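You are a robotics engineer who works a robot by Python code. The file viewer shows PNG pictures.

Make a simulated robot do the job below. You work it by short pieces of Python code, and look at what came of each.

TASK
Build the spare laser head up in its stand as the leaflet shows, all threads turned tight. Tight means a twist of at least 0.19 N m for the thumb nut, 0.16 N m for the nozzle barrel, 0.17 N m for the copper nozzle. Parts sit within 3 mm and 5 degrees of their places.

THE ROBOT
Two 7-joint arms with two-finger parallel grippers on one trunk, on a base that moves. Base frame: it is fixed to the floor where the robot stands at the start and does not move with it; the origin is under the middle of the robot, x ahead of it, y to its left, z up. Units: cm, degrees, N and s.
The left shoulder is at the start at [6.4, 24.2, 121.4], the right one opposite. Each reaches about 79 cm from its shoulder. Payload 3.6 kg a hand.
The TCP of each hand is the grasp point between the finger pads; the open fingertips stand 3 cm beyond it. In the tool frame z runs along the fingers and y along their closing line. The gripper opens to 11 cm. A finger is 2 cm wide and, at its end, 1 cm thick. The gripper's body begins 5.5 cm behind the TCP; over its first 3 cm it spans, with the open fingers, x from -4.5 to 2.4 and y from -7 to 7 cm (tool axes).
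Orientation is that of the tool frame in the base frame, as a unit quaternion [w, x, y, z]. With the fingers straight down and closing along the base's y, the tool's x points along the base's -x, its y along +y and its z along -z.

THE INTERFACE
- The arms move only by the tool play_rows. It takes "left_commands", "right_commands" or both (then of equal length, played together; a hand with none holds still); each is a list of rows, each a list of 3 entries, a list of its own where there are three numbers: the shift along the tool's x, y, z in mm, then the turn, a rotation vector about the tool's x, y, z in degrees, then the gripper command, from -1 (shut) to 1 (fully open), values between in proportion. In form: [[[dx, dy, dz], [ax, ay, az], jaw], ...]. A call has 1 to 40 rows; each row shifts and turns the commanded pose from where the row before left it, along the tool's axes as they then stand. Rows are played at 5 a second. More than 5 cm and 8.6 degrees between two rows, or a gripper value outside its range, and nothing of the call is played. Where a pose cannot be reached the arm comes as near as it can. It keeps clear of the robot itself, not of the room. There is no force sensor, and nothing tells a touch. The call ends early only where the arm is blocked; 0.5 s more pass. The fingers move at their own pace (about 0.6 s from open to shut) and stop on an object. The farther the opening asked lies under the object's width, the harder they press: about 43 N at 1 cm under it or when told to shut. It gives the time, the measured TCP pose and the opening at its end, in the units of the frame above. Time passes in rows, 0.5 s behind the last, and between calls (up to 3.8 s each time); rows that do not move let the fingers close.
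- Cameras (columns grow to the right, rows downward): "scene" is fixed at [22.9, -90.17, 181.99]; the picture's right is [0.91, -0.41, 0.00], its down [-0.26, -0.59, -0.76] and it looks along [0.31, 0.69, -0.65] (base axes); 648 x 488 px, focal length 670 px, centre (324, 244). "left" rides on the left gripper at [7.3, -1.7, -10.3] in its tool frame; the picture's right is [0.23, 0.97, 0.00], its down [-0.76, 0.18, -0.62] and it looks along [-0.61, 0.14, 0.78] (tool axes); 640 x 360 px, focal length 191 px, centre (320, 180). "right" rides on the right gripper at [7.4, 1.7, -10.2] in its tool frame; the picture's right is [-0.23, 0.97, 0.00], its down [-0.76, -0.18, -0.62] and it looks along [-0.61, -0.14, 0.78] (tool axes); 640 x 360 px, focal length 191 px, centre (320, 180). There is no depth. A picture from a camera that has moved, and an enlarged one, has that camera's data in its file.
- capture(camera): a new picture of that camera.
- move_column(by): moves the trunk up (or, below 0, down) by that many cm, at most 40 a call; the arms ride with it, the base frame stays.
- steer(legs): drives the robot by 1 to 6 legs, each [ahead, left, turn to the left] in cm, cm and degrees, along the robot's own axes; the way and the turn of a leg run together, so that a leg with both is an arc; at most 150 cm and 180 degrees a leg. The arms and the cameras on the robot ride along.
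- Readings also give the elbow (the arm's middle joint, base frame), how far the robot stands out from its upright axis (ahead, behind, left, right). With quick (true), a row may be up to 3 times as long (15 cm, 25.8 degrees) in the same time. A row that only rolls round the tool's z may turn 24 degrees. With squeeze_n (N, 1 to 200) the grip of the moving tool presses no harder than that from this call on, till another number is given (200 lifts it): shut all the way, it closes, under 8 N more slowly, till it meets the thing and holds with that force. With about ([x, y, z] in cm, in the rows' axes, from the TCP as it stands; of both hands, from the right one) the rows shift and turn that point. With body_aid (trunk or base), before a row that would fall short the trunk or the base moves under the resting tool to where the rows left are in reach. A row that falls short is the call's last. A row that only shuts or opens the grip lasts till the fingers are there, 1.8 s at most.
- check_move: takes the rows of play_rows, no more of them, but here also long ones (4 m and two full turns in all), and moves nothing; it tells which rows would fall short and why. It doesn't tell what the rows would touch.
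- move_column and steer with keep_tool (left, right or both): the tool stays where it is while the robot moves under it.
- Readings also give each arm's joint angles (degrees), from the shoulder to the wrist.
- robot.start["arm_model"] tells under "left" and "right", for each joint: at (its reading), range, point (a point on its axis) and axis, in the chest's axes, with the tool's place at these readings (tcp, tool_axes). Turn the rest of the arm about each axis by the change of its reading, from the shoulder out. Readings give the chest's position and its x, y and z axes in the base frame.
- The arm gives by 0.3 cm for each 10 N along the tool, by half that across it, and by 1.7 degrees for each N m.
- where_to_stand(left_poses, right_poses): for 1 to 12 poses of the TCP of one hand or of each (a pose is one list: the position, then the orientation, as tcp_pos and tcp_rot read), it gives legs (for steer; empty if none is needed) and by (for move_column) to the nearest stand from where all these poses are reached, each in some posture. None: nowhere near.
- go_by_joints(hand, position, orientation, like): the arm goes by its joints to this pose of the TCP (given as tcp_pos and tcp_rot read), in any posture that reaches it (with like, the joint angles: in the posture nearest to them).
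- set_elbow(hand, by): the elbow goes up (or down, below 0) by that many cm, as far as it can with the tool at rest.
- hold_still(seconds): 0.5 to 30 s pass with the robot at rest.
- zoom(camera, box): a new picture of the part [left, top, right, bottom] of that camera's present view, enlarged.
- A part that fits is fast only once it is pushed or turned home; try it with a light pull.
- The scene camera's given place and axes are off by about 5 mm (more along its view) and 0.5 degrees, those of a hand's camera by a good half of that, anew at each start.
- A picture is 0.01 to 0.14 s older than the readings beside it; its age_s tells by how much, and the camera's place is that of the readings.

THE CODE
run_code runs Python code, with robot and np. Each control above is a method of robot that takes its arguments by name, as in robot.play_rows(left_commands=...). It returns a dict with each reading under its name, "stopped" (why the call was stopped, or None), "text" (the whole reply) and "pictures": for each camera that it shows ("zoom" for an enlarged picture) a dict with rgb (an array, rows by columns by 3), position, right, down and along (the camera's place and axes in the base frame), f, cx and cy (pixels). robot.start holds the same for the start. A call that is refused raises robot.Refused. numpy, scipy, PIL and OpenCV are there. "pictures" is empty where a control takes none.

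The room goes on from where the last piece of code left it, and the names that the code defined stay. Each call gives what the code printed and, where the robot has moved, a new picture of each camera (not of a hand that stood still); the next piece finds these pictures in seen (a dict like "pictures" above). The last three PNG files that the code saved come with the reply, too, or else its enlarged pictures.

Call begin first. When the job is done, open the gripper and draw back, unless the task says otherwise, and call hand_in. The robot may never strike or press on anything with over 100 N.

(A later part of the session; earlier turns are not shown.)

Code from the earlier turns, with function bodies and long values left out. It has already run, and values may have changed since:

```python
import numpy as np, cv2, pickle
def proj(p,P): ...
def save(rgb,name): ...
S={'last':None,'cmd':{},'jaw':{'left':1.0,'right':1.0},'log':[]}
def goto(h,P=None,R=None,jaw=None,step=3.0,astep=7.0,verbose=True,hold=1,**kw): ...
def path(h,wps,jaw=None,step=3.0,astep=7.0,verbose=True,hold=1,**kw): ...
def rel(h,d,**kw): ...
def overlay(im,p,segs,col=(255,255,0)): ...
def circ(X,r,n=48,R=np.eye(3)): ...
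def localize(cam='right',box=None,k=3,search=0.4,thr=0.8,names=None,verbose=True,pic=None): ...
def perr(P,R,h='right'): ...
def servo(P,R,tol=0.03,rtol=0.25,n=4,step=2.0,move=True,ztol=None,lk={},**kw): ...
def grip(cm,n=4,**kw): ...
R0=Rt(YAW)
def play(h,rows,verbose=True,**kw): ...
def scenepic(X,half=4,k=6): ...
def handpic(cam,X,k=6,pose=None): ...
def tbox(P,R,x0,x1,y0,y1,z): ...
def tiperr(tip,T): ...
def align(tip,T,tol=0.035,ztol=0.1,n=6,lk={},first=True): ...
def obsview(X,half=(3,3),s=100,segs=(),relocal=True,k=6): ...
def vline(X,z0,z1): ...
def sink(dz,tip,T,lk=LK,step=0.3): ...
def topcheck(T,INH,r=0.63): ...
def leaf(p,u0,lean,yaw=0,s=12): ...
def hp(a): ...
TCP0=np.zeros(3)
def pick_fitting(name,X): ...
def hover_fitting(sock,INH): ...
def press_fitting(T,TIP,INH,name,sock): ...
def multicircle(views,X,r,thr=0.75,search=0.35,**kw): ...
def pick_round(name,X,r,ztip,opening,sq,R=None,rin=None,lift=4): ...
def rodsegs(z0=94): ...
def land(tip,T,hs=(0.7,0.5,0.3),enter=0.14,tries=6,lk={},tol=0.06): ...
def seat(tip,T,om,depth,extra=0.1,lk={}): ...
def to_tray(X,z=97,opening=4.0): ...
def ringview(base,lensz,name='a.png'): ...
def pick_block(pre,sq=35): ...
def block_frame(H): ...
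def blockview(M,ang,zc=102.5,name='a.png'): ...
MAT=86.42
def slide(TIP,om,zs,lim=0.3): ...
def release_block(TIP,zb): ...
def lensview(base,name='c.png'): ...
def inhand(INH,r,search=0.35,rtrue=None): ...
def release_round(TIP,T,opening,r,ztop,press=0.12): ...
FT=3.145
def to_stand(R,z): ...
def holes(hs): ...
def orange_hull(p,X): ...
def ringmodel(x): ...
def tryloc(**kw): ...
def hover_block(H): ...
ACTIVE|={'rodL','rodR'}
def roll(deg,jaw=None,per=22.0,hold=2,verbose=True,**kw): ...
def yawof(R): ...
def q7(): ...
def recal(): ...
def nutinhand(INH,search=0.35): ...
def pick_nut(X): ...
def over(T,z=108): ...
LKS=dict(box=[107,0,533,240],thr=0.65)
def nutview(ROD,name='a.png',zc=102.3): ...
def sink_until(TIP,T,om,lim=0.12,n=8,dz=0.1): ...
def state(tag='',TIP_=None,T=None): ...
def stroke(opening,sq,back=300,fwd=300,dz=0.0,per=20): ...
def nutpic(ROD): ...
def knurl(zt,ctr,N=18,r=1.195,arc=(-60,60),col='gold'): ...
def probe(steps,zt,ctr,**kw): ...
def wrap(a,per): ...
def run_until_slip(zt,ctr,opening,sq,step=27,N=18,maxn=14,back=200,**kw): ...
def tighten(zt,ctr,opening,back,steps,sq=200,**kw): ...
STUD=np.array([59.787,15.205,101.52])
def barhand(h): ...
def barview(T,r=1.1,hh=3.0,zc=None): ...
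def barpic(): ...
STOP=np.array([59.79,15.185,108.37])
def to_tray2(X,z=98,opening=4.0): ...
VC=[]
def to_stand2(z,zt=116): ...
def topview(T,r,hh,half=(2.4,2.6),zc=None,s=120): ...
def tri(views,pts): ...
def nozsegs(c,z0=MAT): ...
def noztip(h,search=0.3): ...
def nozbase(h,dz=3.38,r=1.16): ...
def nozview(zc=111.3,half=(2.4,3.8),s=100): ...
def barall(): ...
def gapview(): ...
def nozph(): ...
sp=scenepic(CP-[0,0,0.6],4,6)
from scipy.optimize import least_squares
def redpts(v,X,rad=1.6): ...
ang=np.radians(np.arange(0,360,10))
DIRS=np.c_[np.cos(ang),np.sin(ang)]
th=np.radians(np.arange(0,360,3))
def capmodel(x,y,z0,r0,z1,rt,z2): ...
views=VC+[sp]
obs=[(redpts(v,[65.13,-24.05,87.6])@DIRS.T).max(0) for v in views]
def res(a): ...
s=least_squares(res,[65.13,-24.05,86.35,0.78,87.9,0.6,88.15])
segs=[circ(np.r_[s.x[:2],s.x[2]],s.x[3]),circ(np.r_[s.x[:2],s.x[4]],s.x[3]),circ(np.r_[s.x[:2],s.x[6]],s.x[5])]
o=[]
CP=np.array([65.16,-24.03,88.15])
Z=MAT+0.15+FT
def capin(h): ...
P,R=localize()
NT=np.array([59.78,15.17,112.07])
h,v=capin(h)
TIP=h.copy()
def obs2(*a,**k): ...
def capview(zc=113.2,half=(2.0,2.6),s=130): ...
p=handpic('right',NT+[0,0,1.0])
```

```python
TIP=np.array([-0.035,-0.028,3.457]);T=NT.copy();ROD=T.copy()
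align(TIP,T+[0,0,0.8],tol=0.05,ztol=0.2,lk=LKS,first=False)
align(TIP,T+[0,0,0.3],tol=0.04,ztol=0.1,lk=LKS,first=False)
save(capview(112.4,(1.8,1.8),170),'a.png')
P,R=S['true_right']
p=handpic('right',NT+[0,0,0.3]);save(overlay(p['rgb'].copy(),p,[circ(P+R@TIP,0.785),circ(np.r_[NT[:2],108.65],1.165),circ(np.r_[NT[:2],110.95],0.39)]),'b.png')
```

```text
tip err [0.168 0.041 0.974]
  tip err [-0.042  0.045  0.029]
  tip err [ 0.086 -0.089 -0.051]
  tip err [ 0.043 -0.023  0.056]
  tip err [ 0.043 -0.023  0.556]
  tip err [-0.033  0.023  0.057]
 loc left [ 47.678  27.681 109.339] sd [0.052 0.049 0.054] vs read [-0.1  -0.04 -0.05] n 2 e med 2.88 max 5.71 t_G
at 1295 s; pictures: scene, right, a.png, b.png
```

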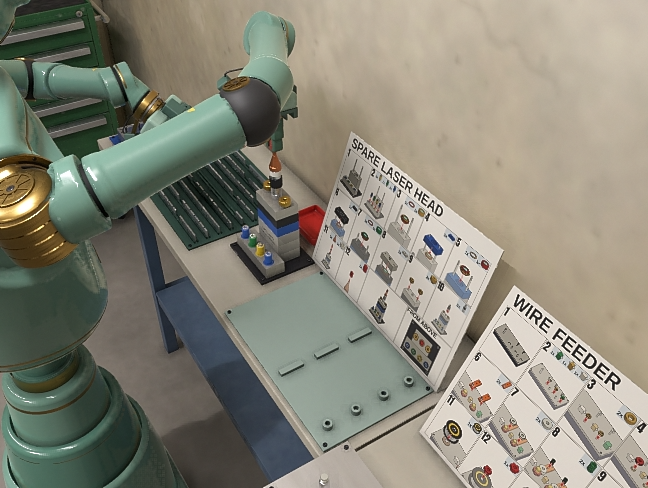

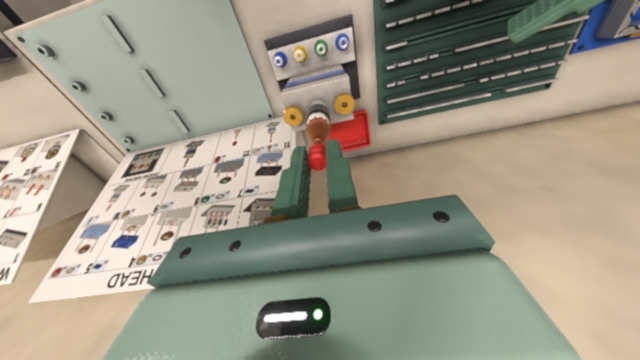

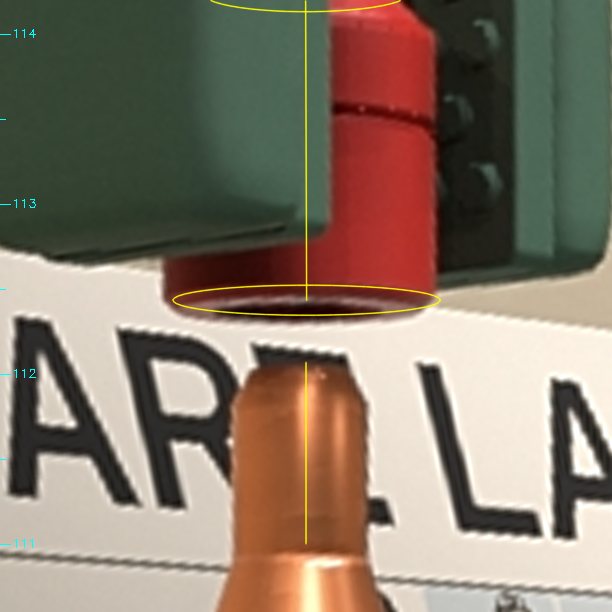

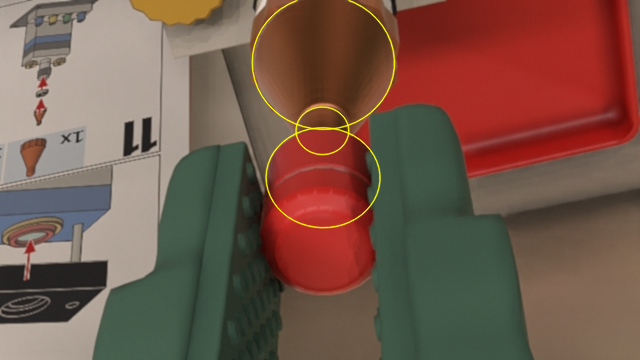

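```python
P,R=localize(verbose=False,**LKS);om=P+R@TIP-S['cmd']['right'][0];print(om)
sink_until(TIP,T,om,lim=0.2,n=11,dz=0.14)
save(capview(112.0,(1.8,1.8),170),'a.png')
```

```text
[ 0.169  0.027 -3.159]
  tip [-0.063  0.022  0.155] lag [-0.03 -0.   -0.06]
  tip [-0.071  0.049 -0.022] lag [-0.04  0.03 -0.1 ]
  tip [-0.041  0.097 -0.165] lag [-0.01  0.07 -0.1 ]
  tip [-0.059  0.051 -0.256] lag [-0.03  0.03 -0.05]
  tip [-0.028  0.042 -0.409] lag [ 0.    0.02 -0.07]
  tip [ 0.022  0.046 -0.625] lag [ 0.05  0.02 -0.14]
  tip [-0.02   0.007 -0.673] lag [ 0.01 -0.02 -0.05]
  tip [-0.026  0.034 -0.771] lag [ 0.01  0.01 -0.01]
  tip [-0.038  0.028 -0.979] lag [-0.01  0.   -0.08]
  tip [-0.059  0.029 -1.096] lag [-0.03  0.01 -0.05]
  tip [-0.051  0.03  -1.109] lag [-0.02  0.01  0.07]
 loc left [ 47.707  27.643 109.317] sd [0.046 0.042 0.048] vs read [-0.07 -0.05 -0.07] n 2 e med 0.08 max 0.08 t_G
at 1304 s; pictures: scene, right, a.png
```

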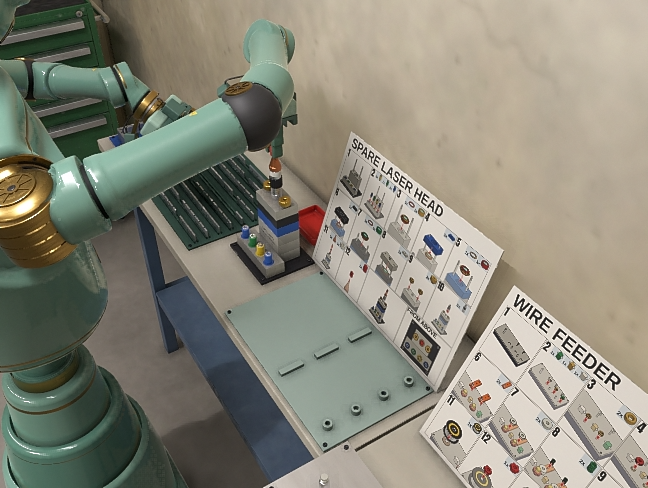

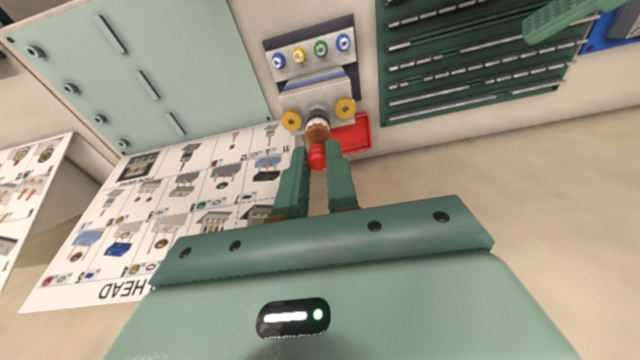

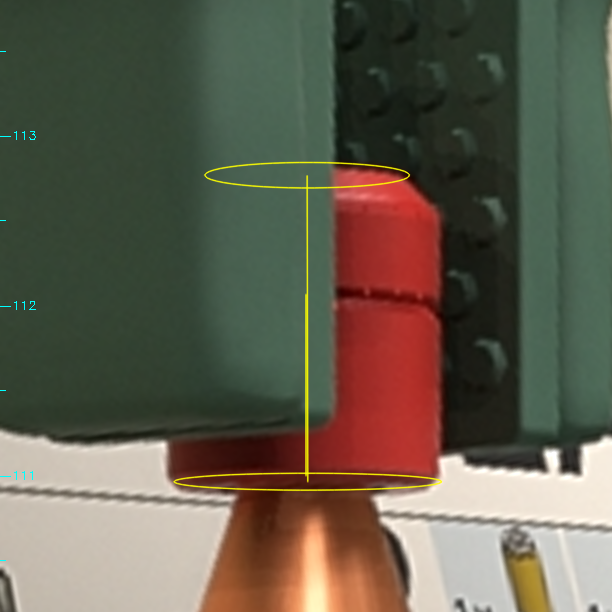

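```python
om=om+[0,0,-0.07]
sink_until(TIP,T,om,lim=0.48,n=5,dz=0.13)
a=capview(112.0,(1.8,1.8),140)
for i in range(5):
    rel('right',[0,0,0.16],hold=3,verbose=False);P,R=localize(verbose=False,**LKS);lag=P+R@TIP-S['cmd']['right'][0]-om
    print('  up tip',tiperr(TIP,T),'lag',lag.round(2))
    if lag[2]<-0.15: break
b=capview(112.0,(1.8,1.8),140)
save(np.hstack([a,b]),'a.png')
```

```text
tip [-0.07   0.005 -1.119] lag [-0.04 -0.02  0.26]
  tip [-0.059  0.025 -1.121] lag [-0.03  0.    0.39]
  tip [-0.055  0.024 -1.124] lag [-0.02  0.    0.52]
 loc left [ 47.574  27.664 109.423] sd [0.047 0.042 0.048] vs read [-0.08  0.02 -0.09] n 2 e med 0.12 max 0.13 t_G
  up tip [-0.081  0.031 -1.115] lag [-0.05  0.01  0.37]
  up tip [-0.066  0.015 -1.104] lag [-0.03 -0.01  0.22]
  up tip [-0.053  0.008 -1.099] lag [-0.02 -0.02  0.06]
  up tip [-0.053  0.024 -1.009] lag [-0.02  0.   -0.01]
  up tip [-0.024 -0.011 -0.989] lag [ 0.01 -0.03 -0.15]
 loc left [ 47.729  27.595 109.291] sd [0.047 0.044 0.049] vs read [-0.02  0.08 -0.03] n 2 e med 0.24 max 0.25 t_G
at 1312 s; pictures: scene, a.png
```

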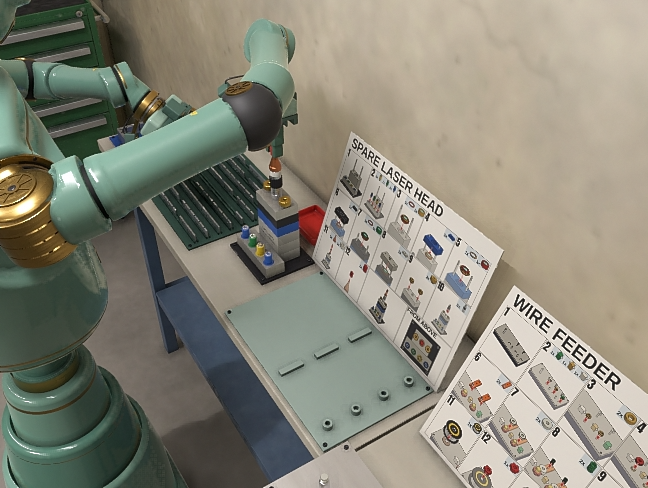

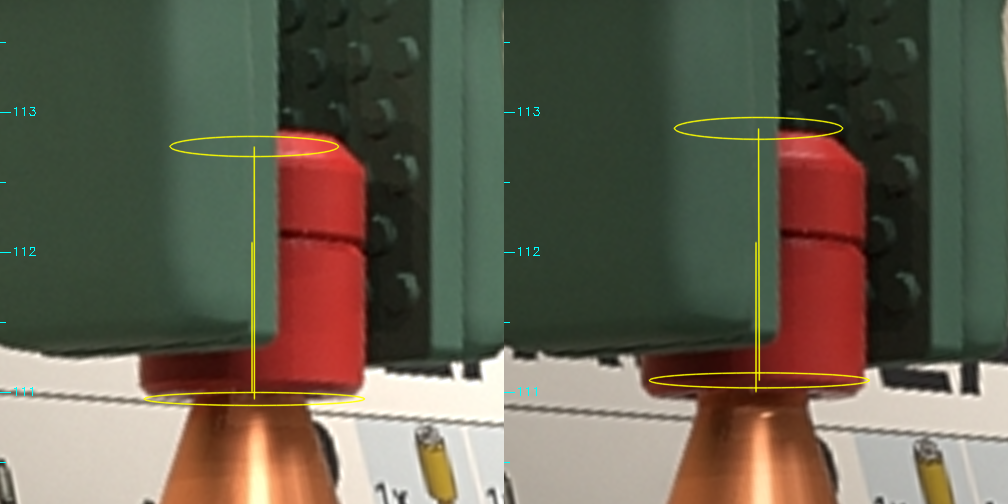

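```python
for i in range(3):
    rel('right',[0,0,0.1],hold=3,verbose=False);P,R=localize(verbose=False,**LKS);lag=P+R@TIP-S['cmd']['right'][0]-om
    print('  up tip',tiperr(TIP,T),'lag',lag.round(2))
    if lag[2]<-0.24: break
save(capview(112.0,(1.8,1.8),140),'a.png')
```

```text
up tip [-0.028 -0.007 -0.981] lag [ 0.   -0.03 -0.24]
  up tip [-0.054  0.046 -0.686] lag [-0.02  0.02 -0.04]
  up tip [-0.09   0.026 -0.566] lag [-0.06  0.   -0.02]
 loc left [ 47.773  27.63  109.275] sd [0.052 0.049 0.054] vs read [ 0.04  0.1  -0.04] n 2 e med 2.99 max 5.94 t_G
at 1314 s; pictures: scene, right, a.png
```

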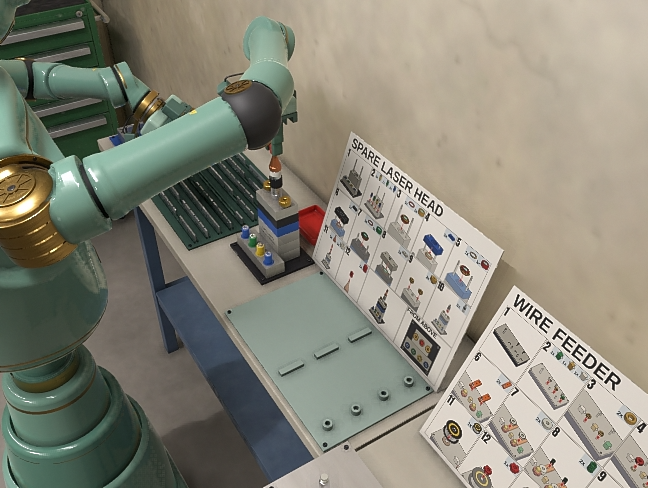

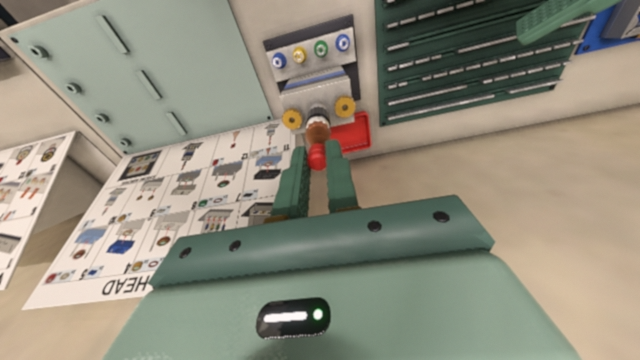

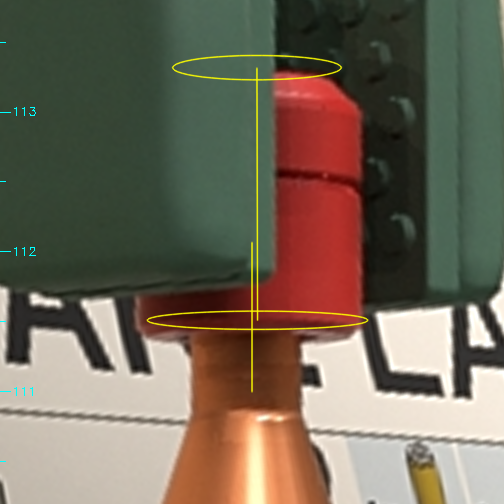

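```python
sink_until(TIP,T,om,lim=0.42,n=10,dz=0.14)
def lagz():
    P,R=localize(verbose=False,**LKS);lag=P+R@TIP-S['cmd']['right'][0]-om;print('  tip',tiperr(TIP,T),'lag',lag.round(2));return lag[2]
l=lagz()
rel('right',[0,0,l],hold=3,step=0.2,verbose=False);l=lagz()
for i in range(4):
    rel('right',[0,0,0.08],hold=3,verbose=False);l=lagz()
    if l<-0.12: break
print('down again')
sink_until(TIP,T,om,lim=0.2,n=5,dz=0.14)
```

```text
tip [-0.051  0.04  -0.736] lag [-0.02  0.02 -0.05]
  tip [-0.044  0.02  -0.891] lag [-0.01 -0.   -0.07]
  tip [-0.077  0.027 -0.99 ] lag [-0.04  0.   -0.03]
  tip [-0.032  0.052 -1.078] lag [0.   0.03 0.02]
  tip [-0.087 -0.008 -1.097] lag [-0.05 -0.03  0.15]
  tip [ 0.002  0.022 -1.128] lag [ 0.03 -0.    0.25]
  tip [ 0.028  0.046 -1.138] lag [0.06 0.02 0.38]
  tip [-0.017  0.04  -1.132] lag [0.02 0.02 0.53]
  tip [-0.017  0.04  -1.13 ] lag [0.02 0.02 0.53]
  tip [-0.002  0.054 -1.088] lag [0.03 0.03 0.04]
  tip [-0.047  0.01  -1.081] lag [-0.01 -0.01 -0.03]
  tip [-0.015  0.014 -1.037] lag [ 0.02 -0.01 -0.07]
  tip [-0.006 -0.06  -0.949] lag [ 0.03 -0.08 -0.06]
  tip [ 0.008  0.049 -0.769] lag [0.04 0.03 0.04]
down again
  tip [ 0.038  0.044 -0.952] lag [ 0.07  0.02 -0.  ]
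  tip [ 0.009  0.058 -1.059] lag [0.04 0.03 0.03]
  tip [-0.048  0.046 -1.079] lag [-0.02  0.02  0.15]
  tip [-0.066  0.083 -1.097] lag [-0.03  0.06  0.27]
at 1330 s; pictures: scene, right, 4708_zoom.png, 4709_zoom.png, 4710_zoom.png
```

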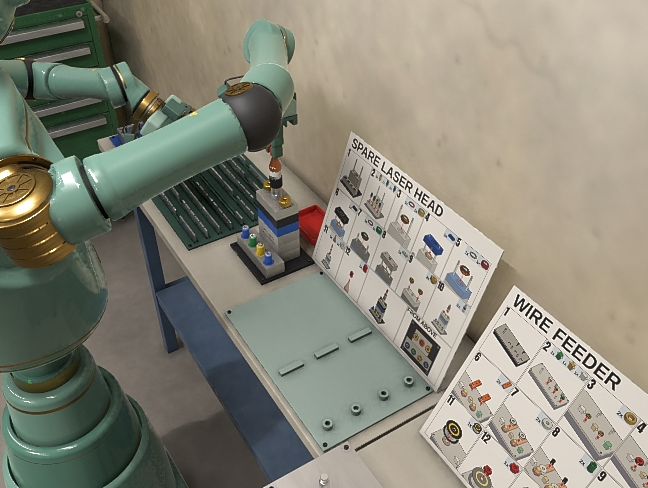

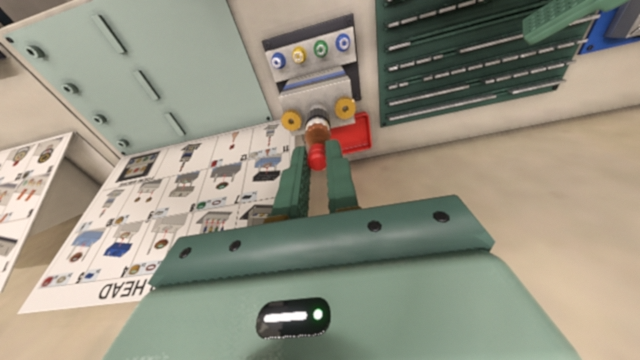

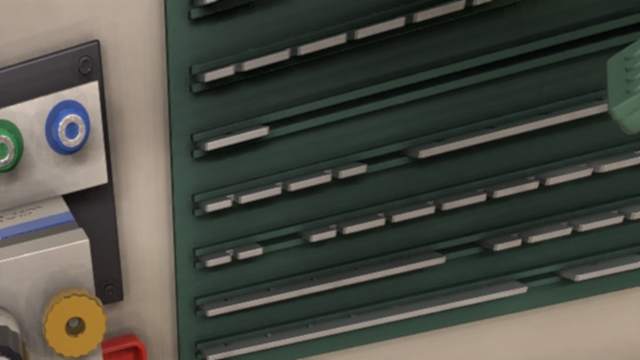

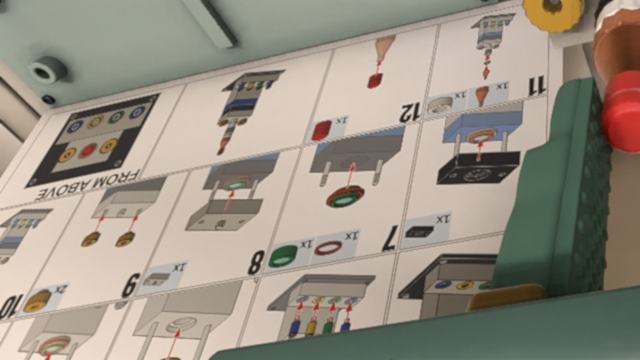

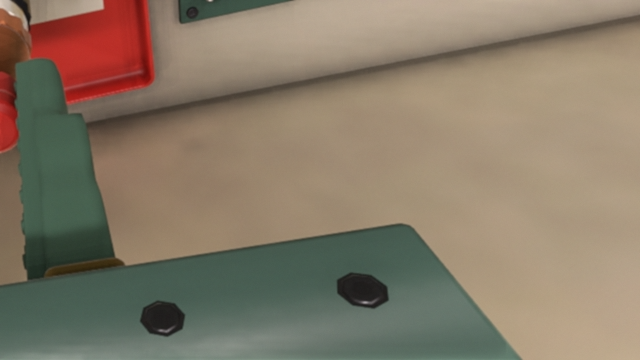

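```python
sink_until(TIP,T,om,lim=0.8,n=6,dz=0.15)
a=capview(112.0,(1.8,1.8),140)
l=lagz()
rel('right',[0,0,l-0.2],hold=3,step=0.2,verbose=False);l=lagz()
b=capview(112.0,(1.8,1.8),140)
save(np.hstack([a,b]),'a.png')
```

```text
tip [-0.094  0.033 -1.09 ] lag [-0.06  0.01  0.43]
  tip [-0.082  0.039 -1.106] lag [-0.05  0.02  0.56]
  tip [-0.064  0.051 -1.114] lag [-0.03  0.03  0.71]
  tip [-0.077  0.034 -1.11 ] lag [-0.04  0.01  0.86]
 loc left [ 47.56   27.631 109.349] sd [0.047 0.042 0.048] vs read [-0.01  0.02 -0.02] n 2 e med 0.16 max 0.17 t_G
  tip [-0.077  0.034 -1.106] lag [-0.04  0.01  0.86]
  tip [-0.077  0.062 -1.07 ] lag [-0.04  0.04  0.24]
 loc left [ 47.623  27.641 109.351] sd [0.047 0.042 0.048] vs read [-0.02  0.03 -0.02] n 2 e med 0.15 max 0.15 t_G
at 1335 s; pictures: scene, a.png
```

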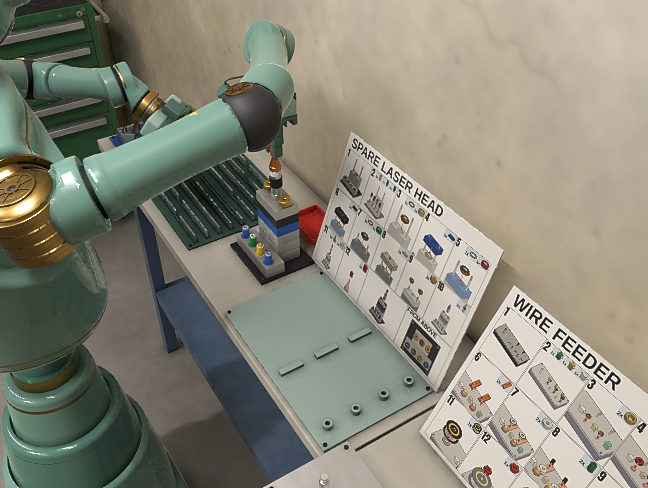

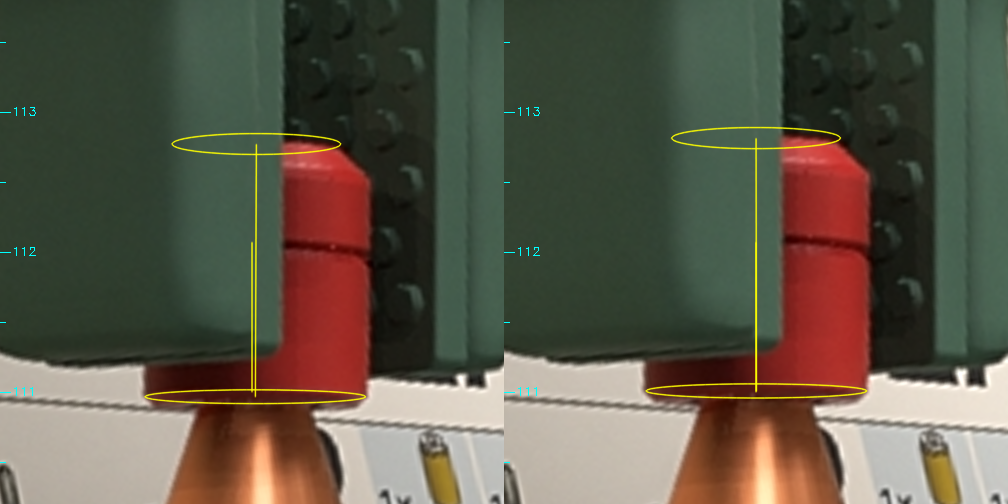

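```python
grip(3.4,5,verbose=False)
P,R=S['cmd']['right'];goto('right',P+[0,0,3],R,step=0.7,hold=0,verbose=False);goto('right',P+[0,0,7],R,step=1.5,hold=3)
vp=obs2(np.r_[STOP[:2],110],(2.2,3.6),100,[vline(STOP,106,113.5)]);save(vp['im'],'a.png')
z=robot.zoom(camera='scene',box=[190,135,390,286])['pictures']['zoom'];save(z['rgb'],'b.png')
z=robot.zoom(camera='left',box=[160,0,480,180])['pictures']['zoom'];save(z['rgb'][::-1,::-1].copy(),'c.png')
```

```text
right t=1339.3 pos=[ 59.68  15.26 121.1 ] d=[0.102 0.094 0.107] drot=[-0.01  0.11 -0.34] open=3.38 q=[114, 9, -101, 69, 146, -109, 95]
 loc left [ 47.656  27.66  109.328] sd [0.046 0.042 0.048] vs read [0.03 0.01 0.02] n 2 e med 0.03 max 0.03 t_B1
at 1339 s; pictures: scene, right, a.png, b.png, c.png
```

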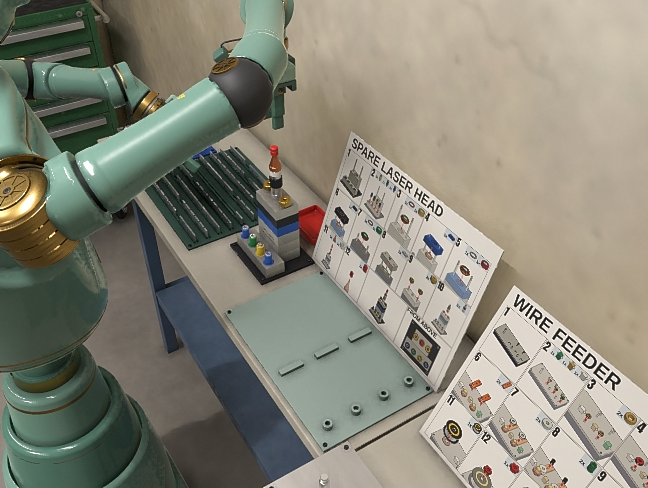

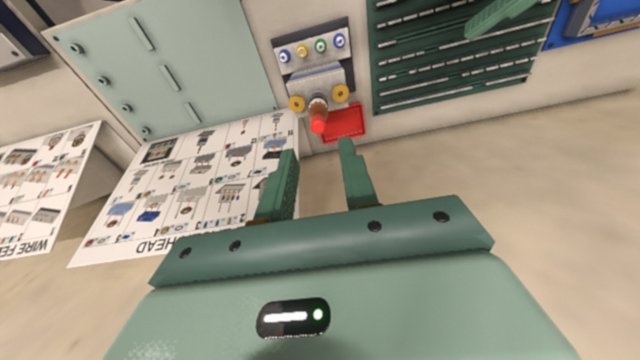

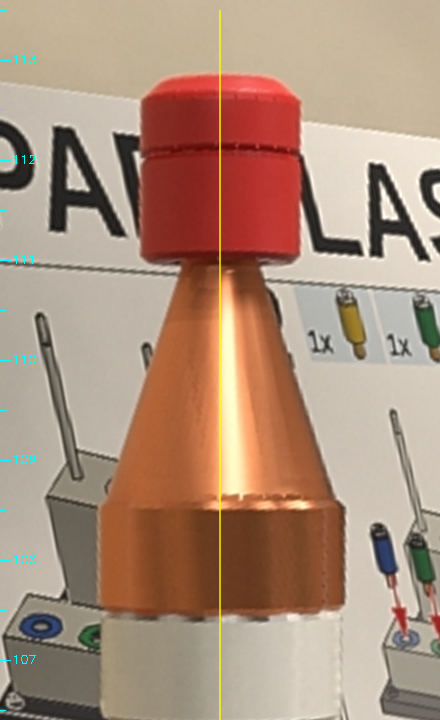

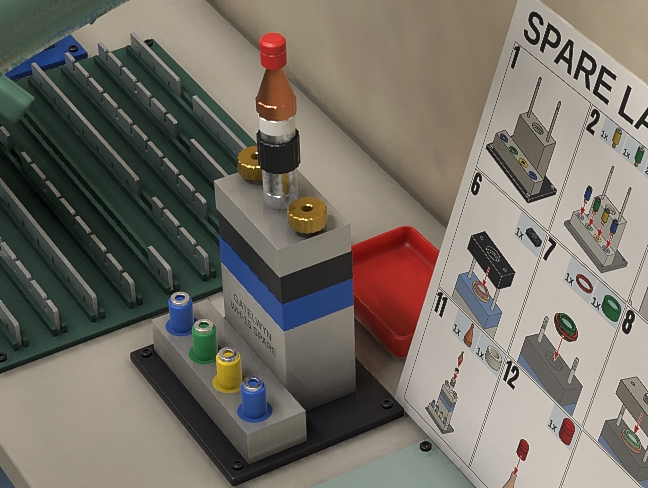

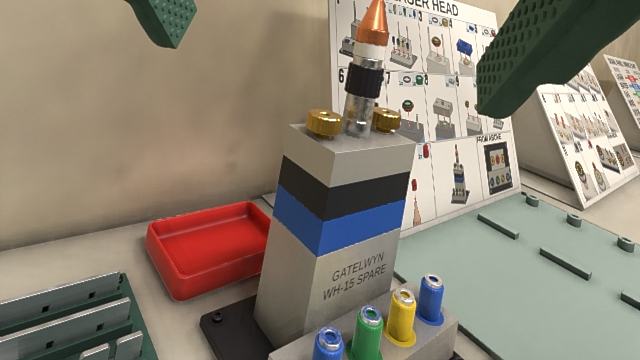

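```python
save(np.hstack([obs2(np.r_[STUD[:2],102.2],(4.5,2.6),90)['im']]),'a.png')
path('right',[([56,6,121],R0),([48,-8,117],R0),([43,-18,113],R0)],jaw=1.0,hold=2)
Pl,Rl=S['cmd']['left']
goto('left',Pl+[-6,7,5],Rl,jaw=1.0,step=2,hold=3)
z=robot.zoom(camera='scene',box=[190,135,390,286])['pictures']['zoom'];save(z['rgb'],'b.png')
print(S['last']['left_opening'],S['last']['right_opening'])
```

```text
loc left [ 47.658  27.657 109.325] sd [0.046 0.042 0.048] vs read [0.03 0.01 0.01] n 2 e med 0.02 max 0.02 t_B1
right t=1342.7 pos=[ 43.14 -17.83 112.94] d=[ 0.14  0.17 -0.06] drot=[ 0.   -0.   -0.11] open=11.03 q=[118, 83, -109, 138, 132, -112, 93]
left t=1344.7 pos=[ 41.66  34.74 114.35] d=[ 0.067  0.103 -0.002] drot=[-0.03 -0.21 -0.18] open=11.01 q=[43, 79, -46, 144, 78, -47, 30]
11.01 11.03
at 1345 s; pictures: scene, right, left, a.png, b.png
```

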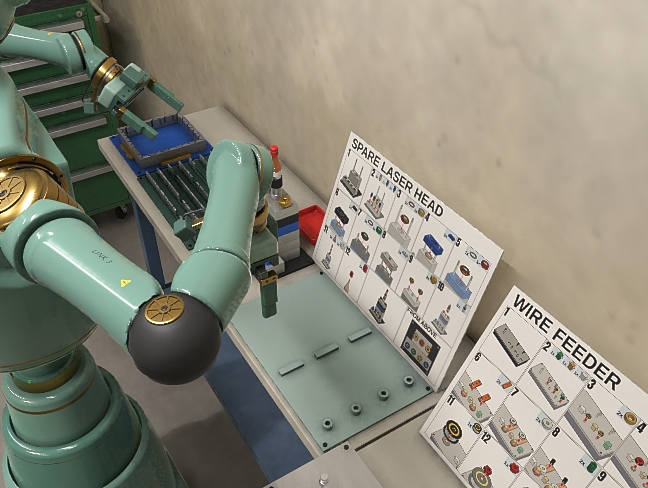

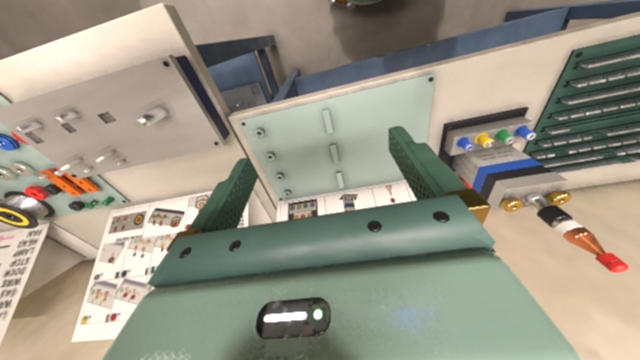

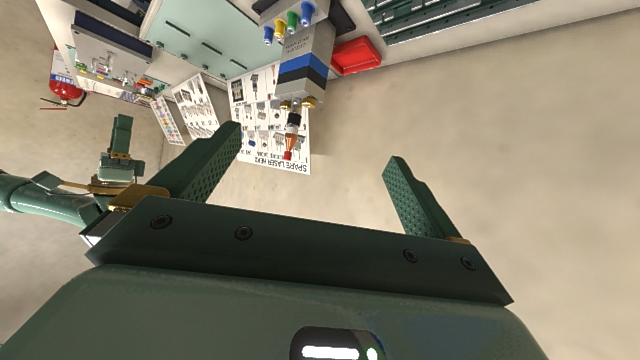

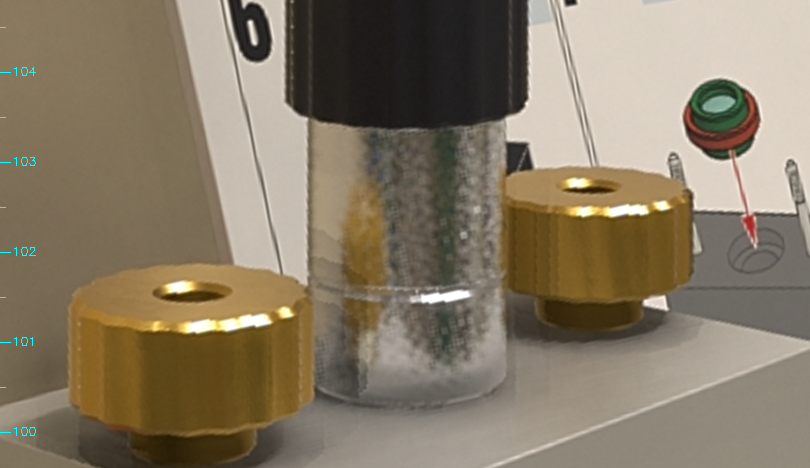

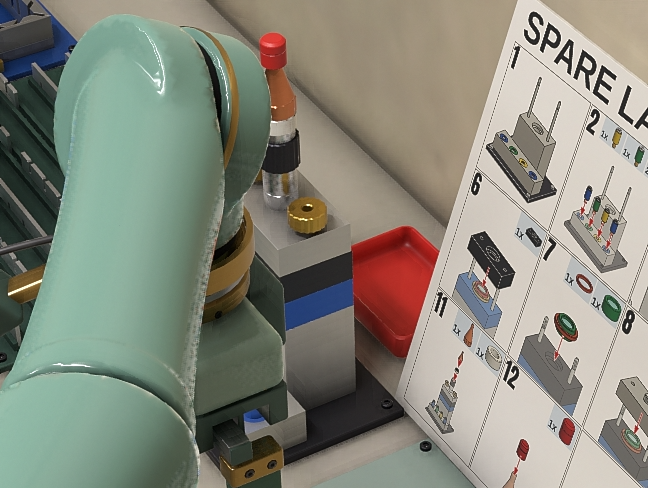

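Request:
hand_in()

```text
Handed in.
```

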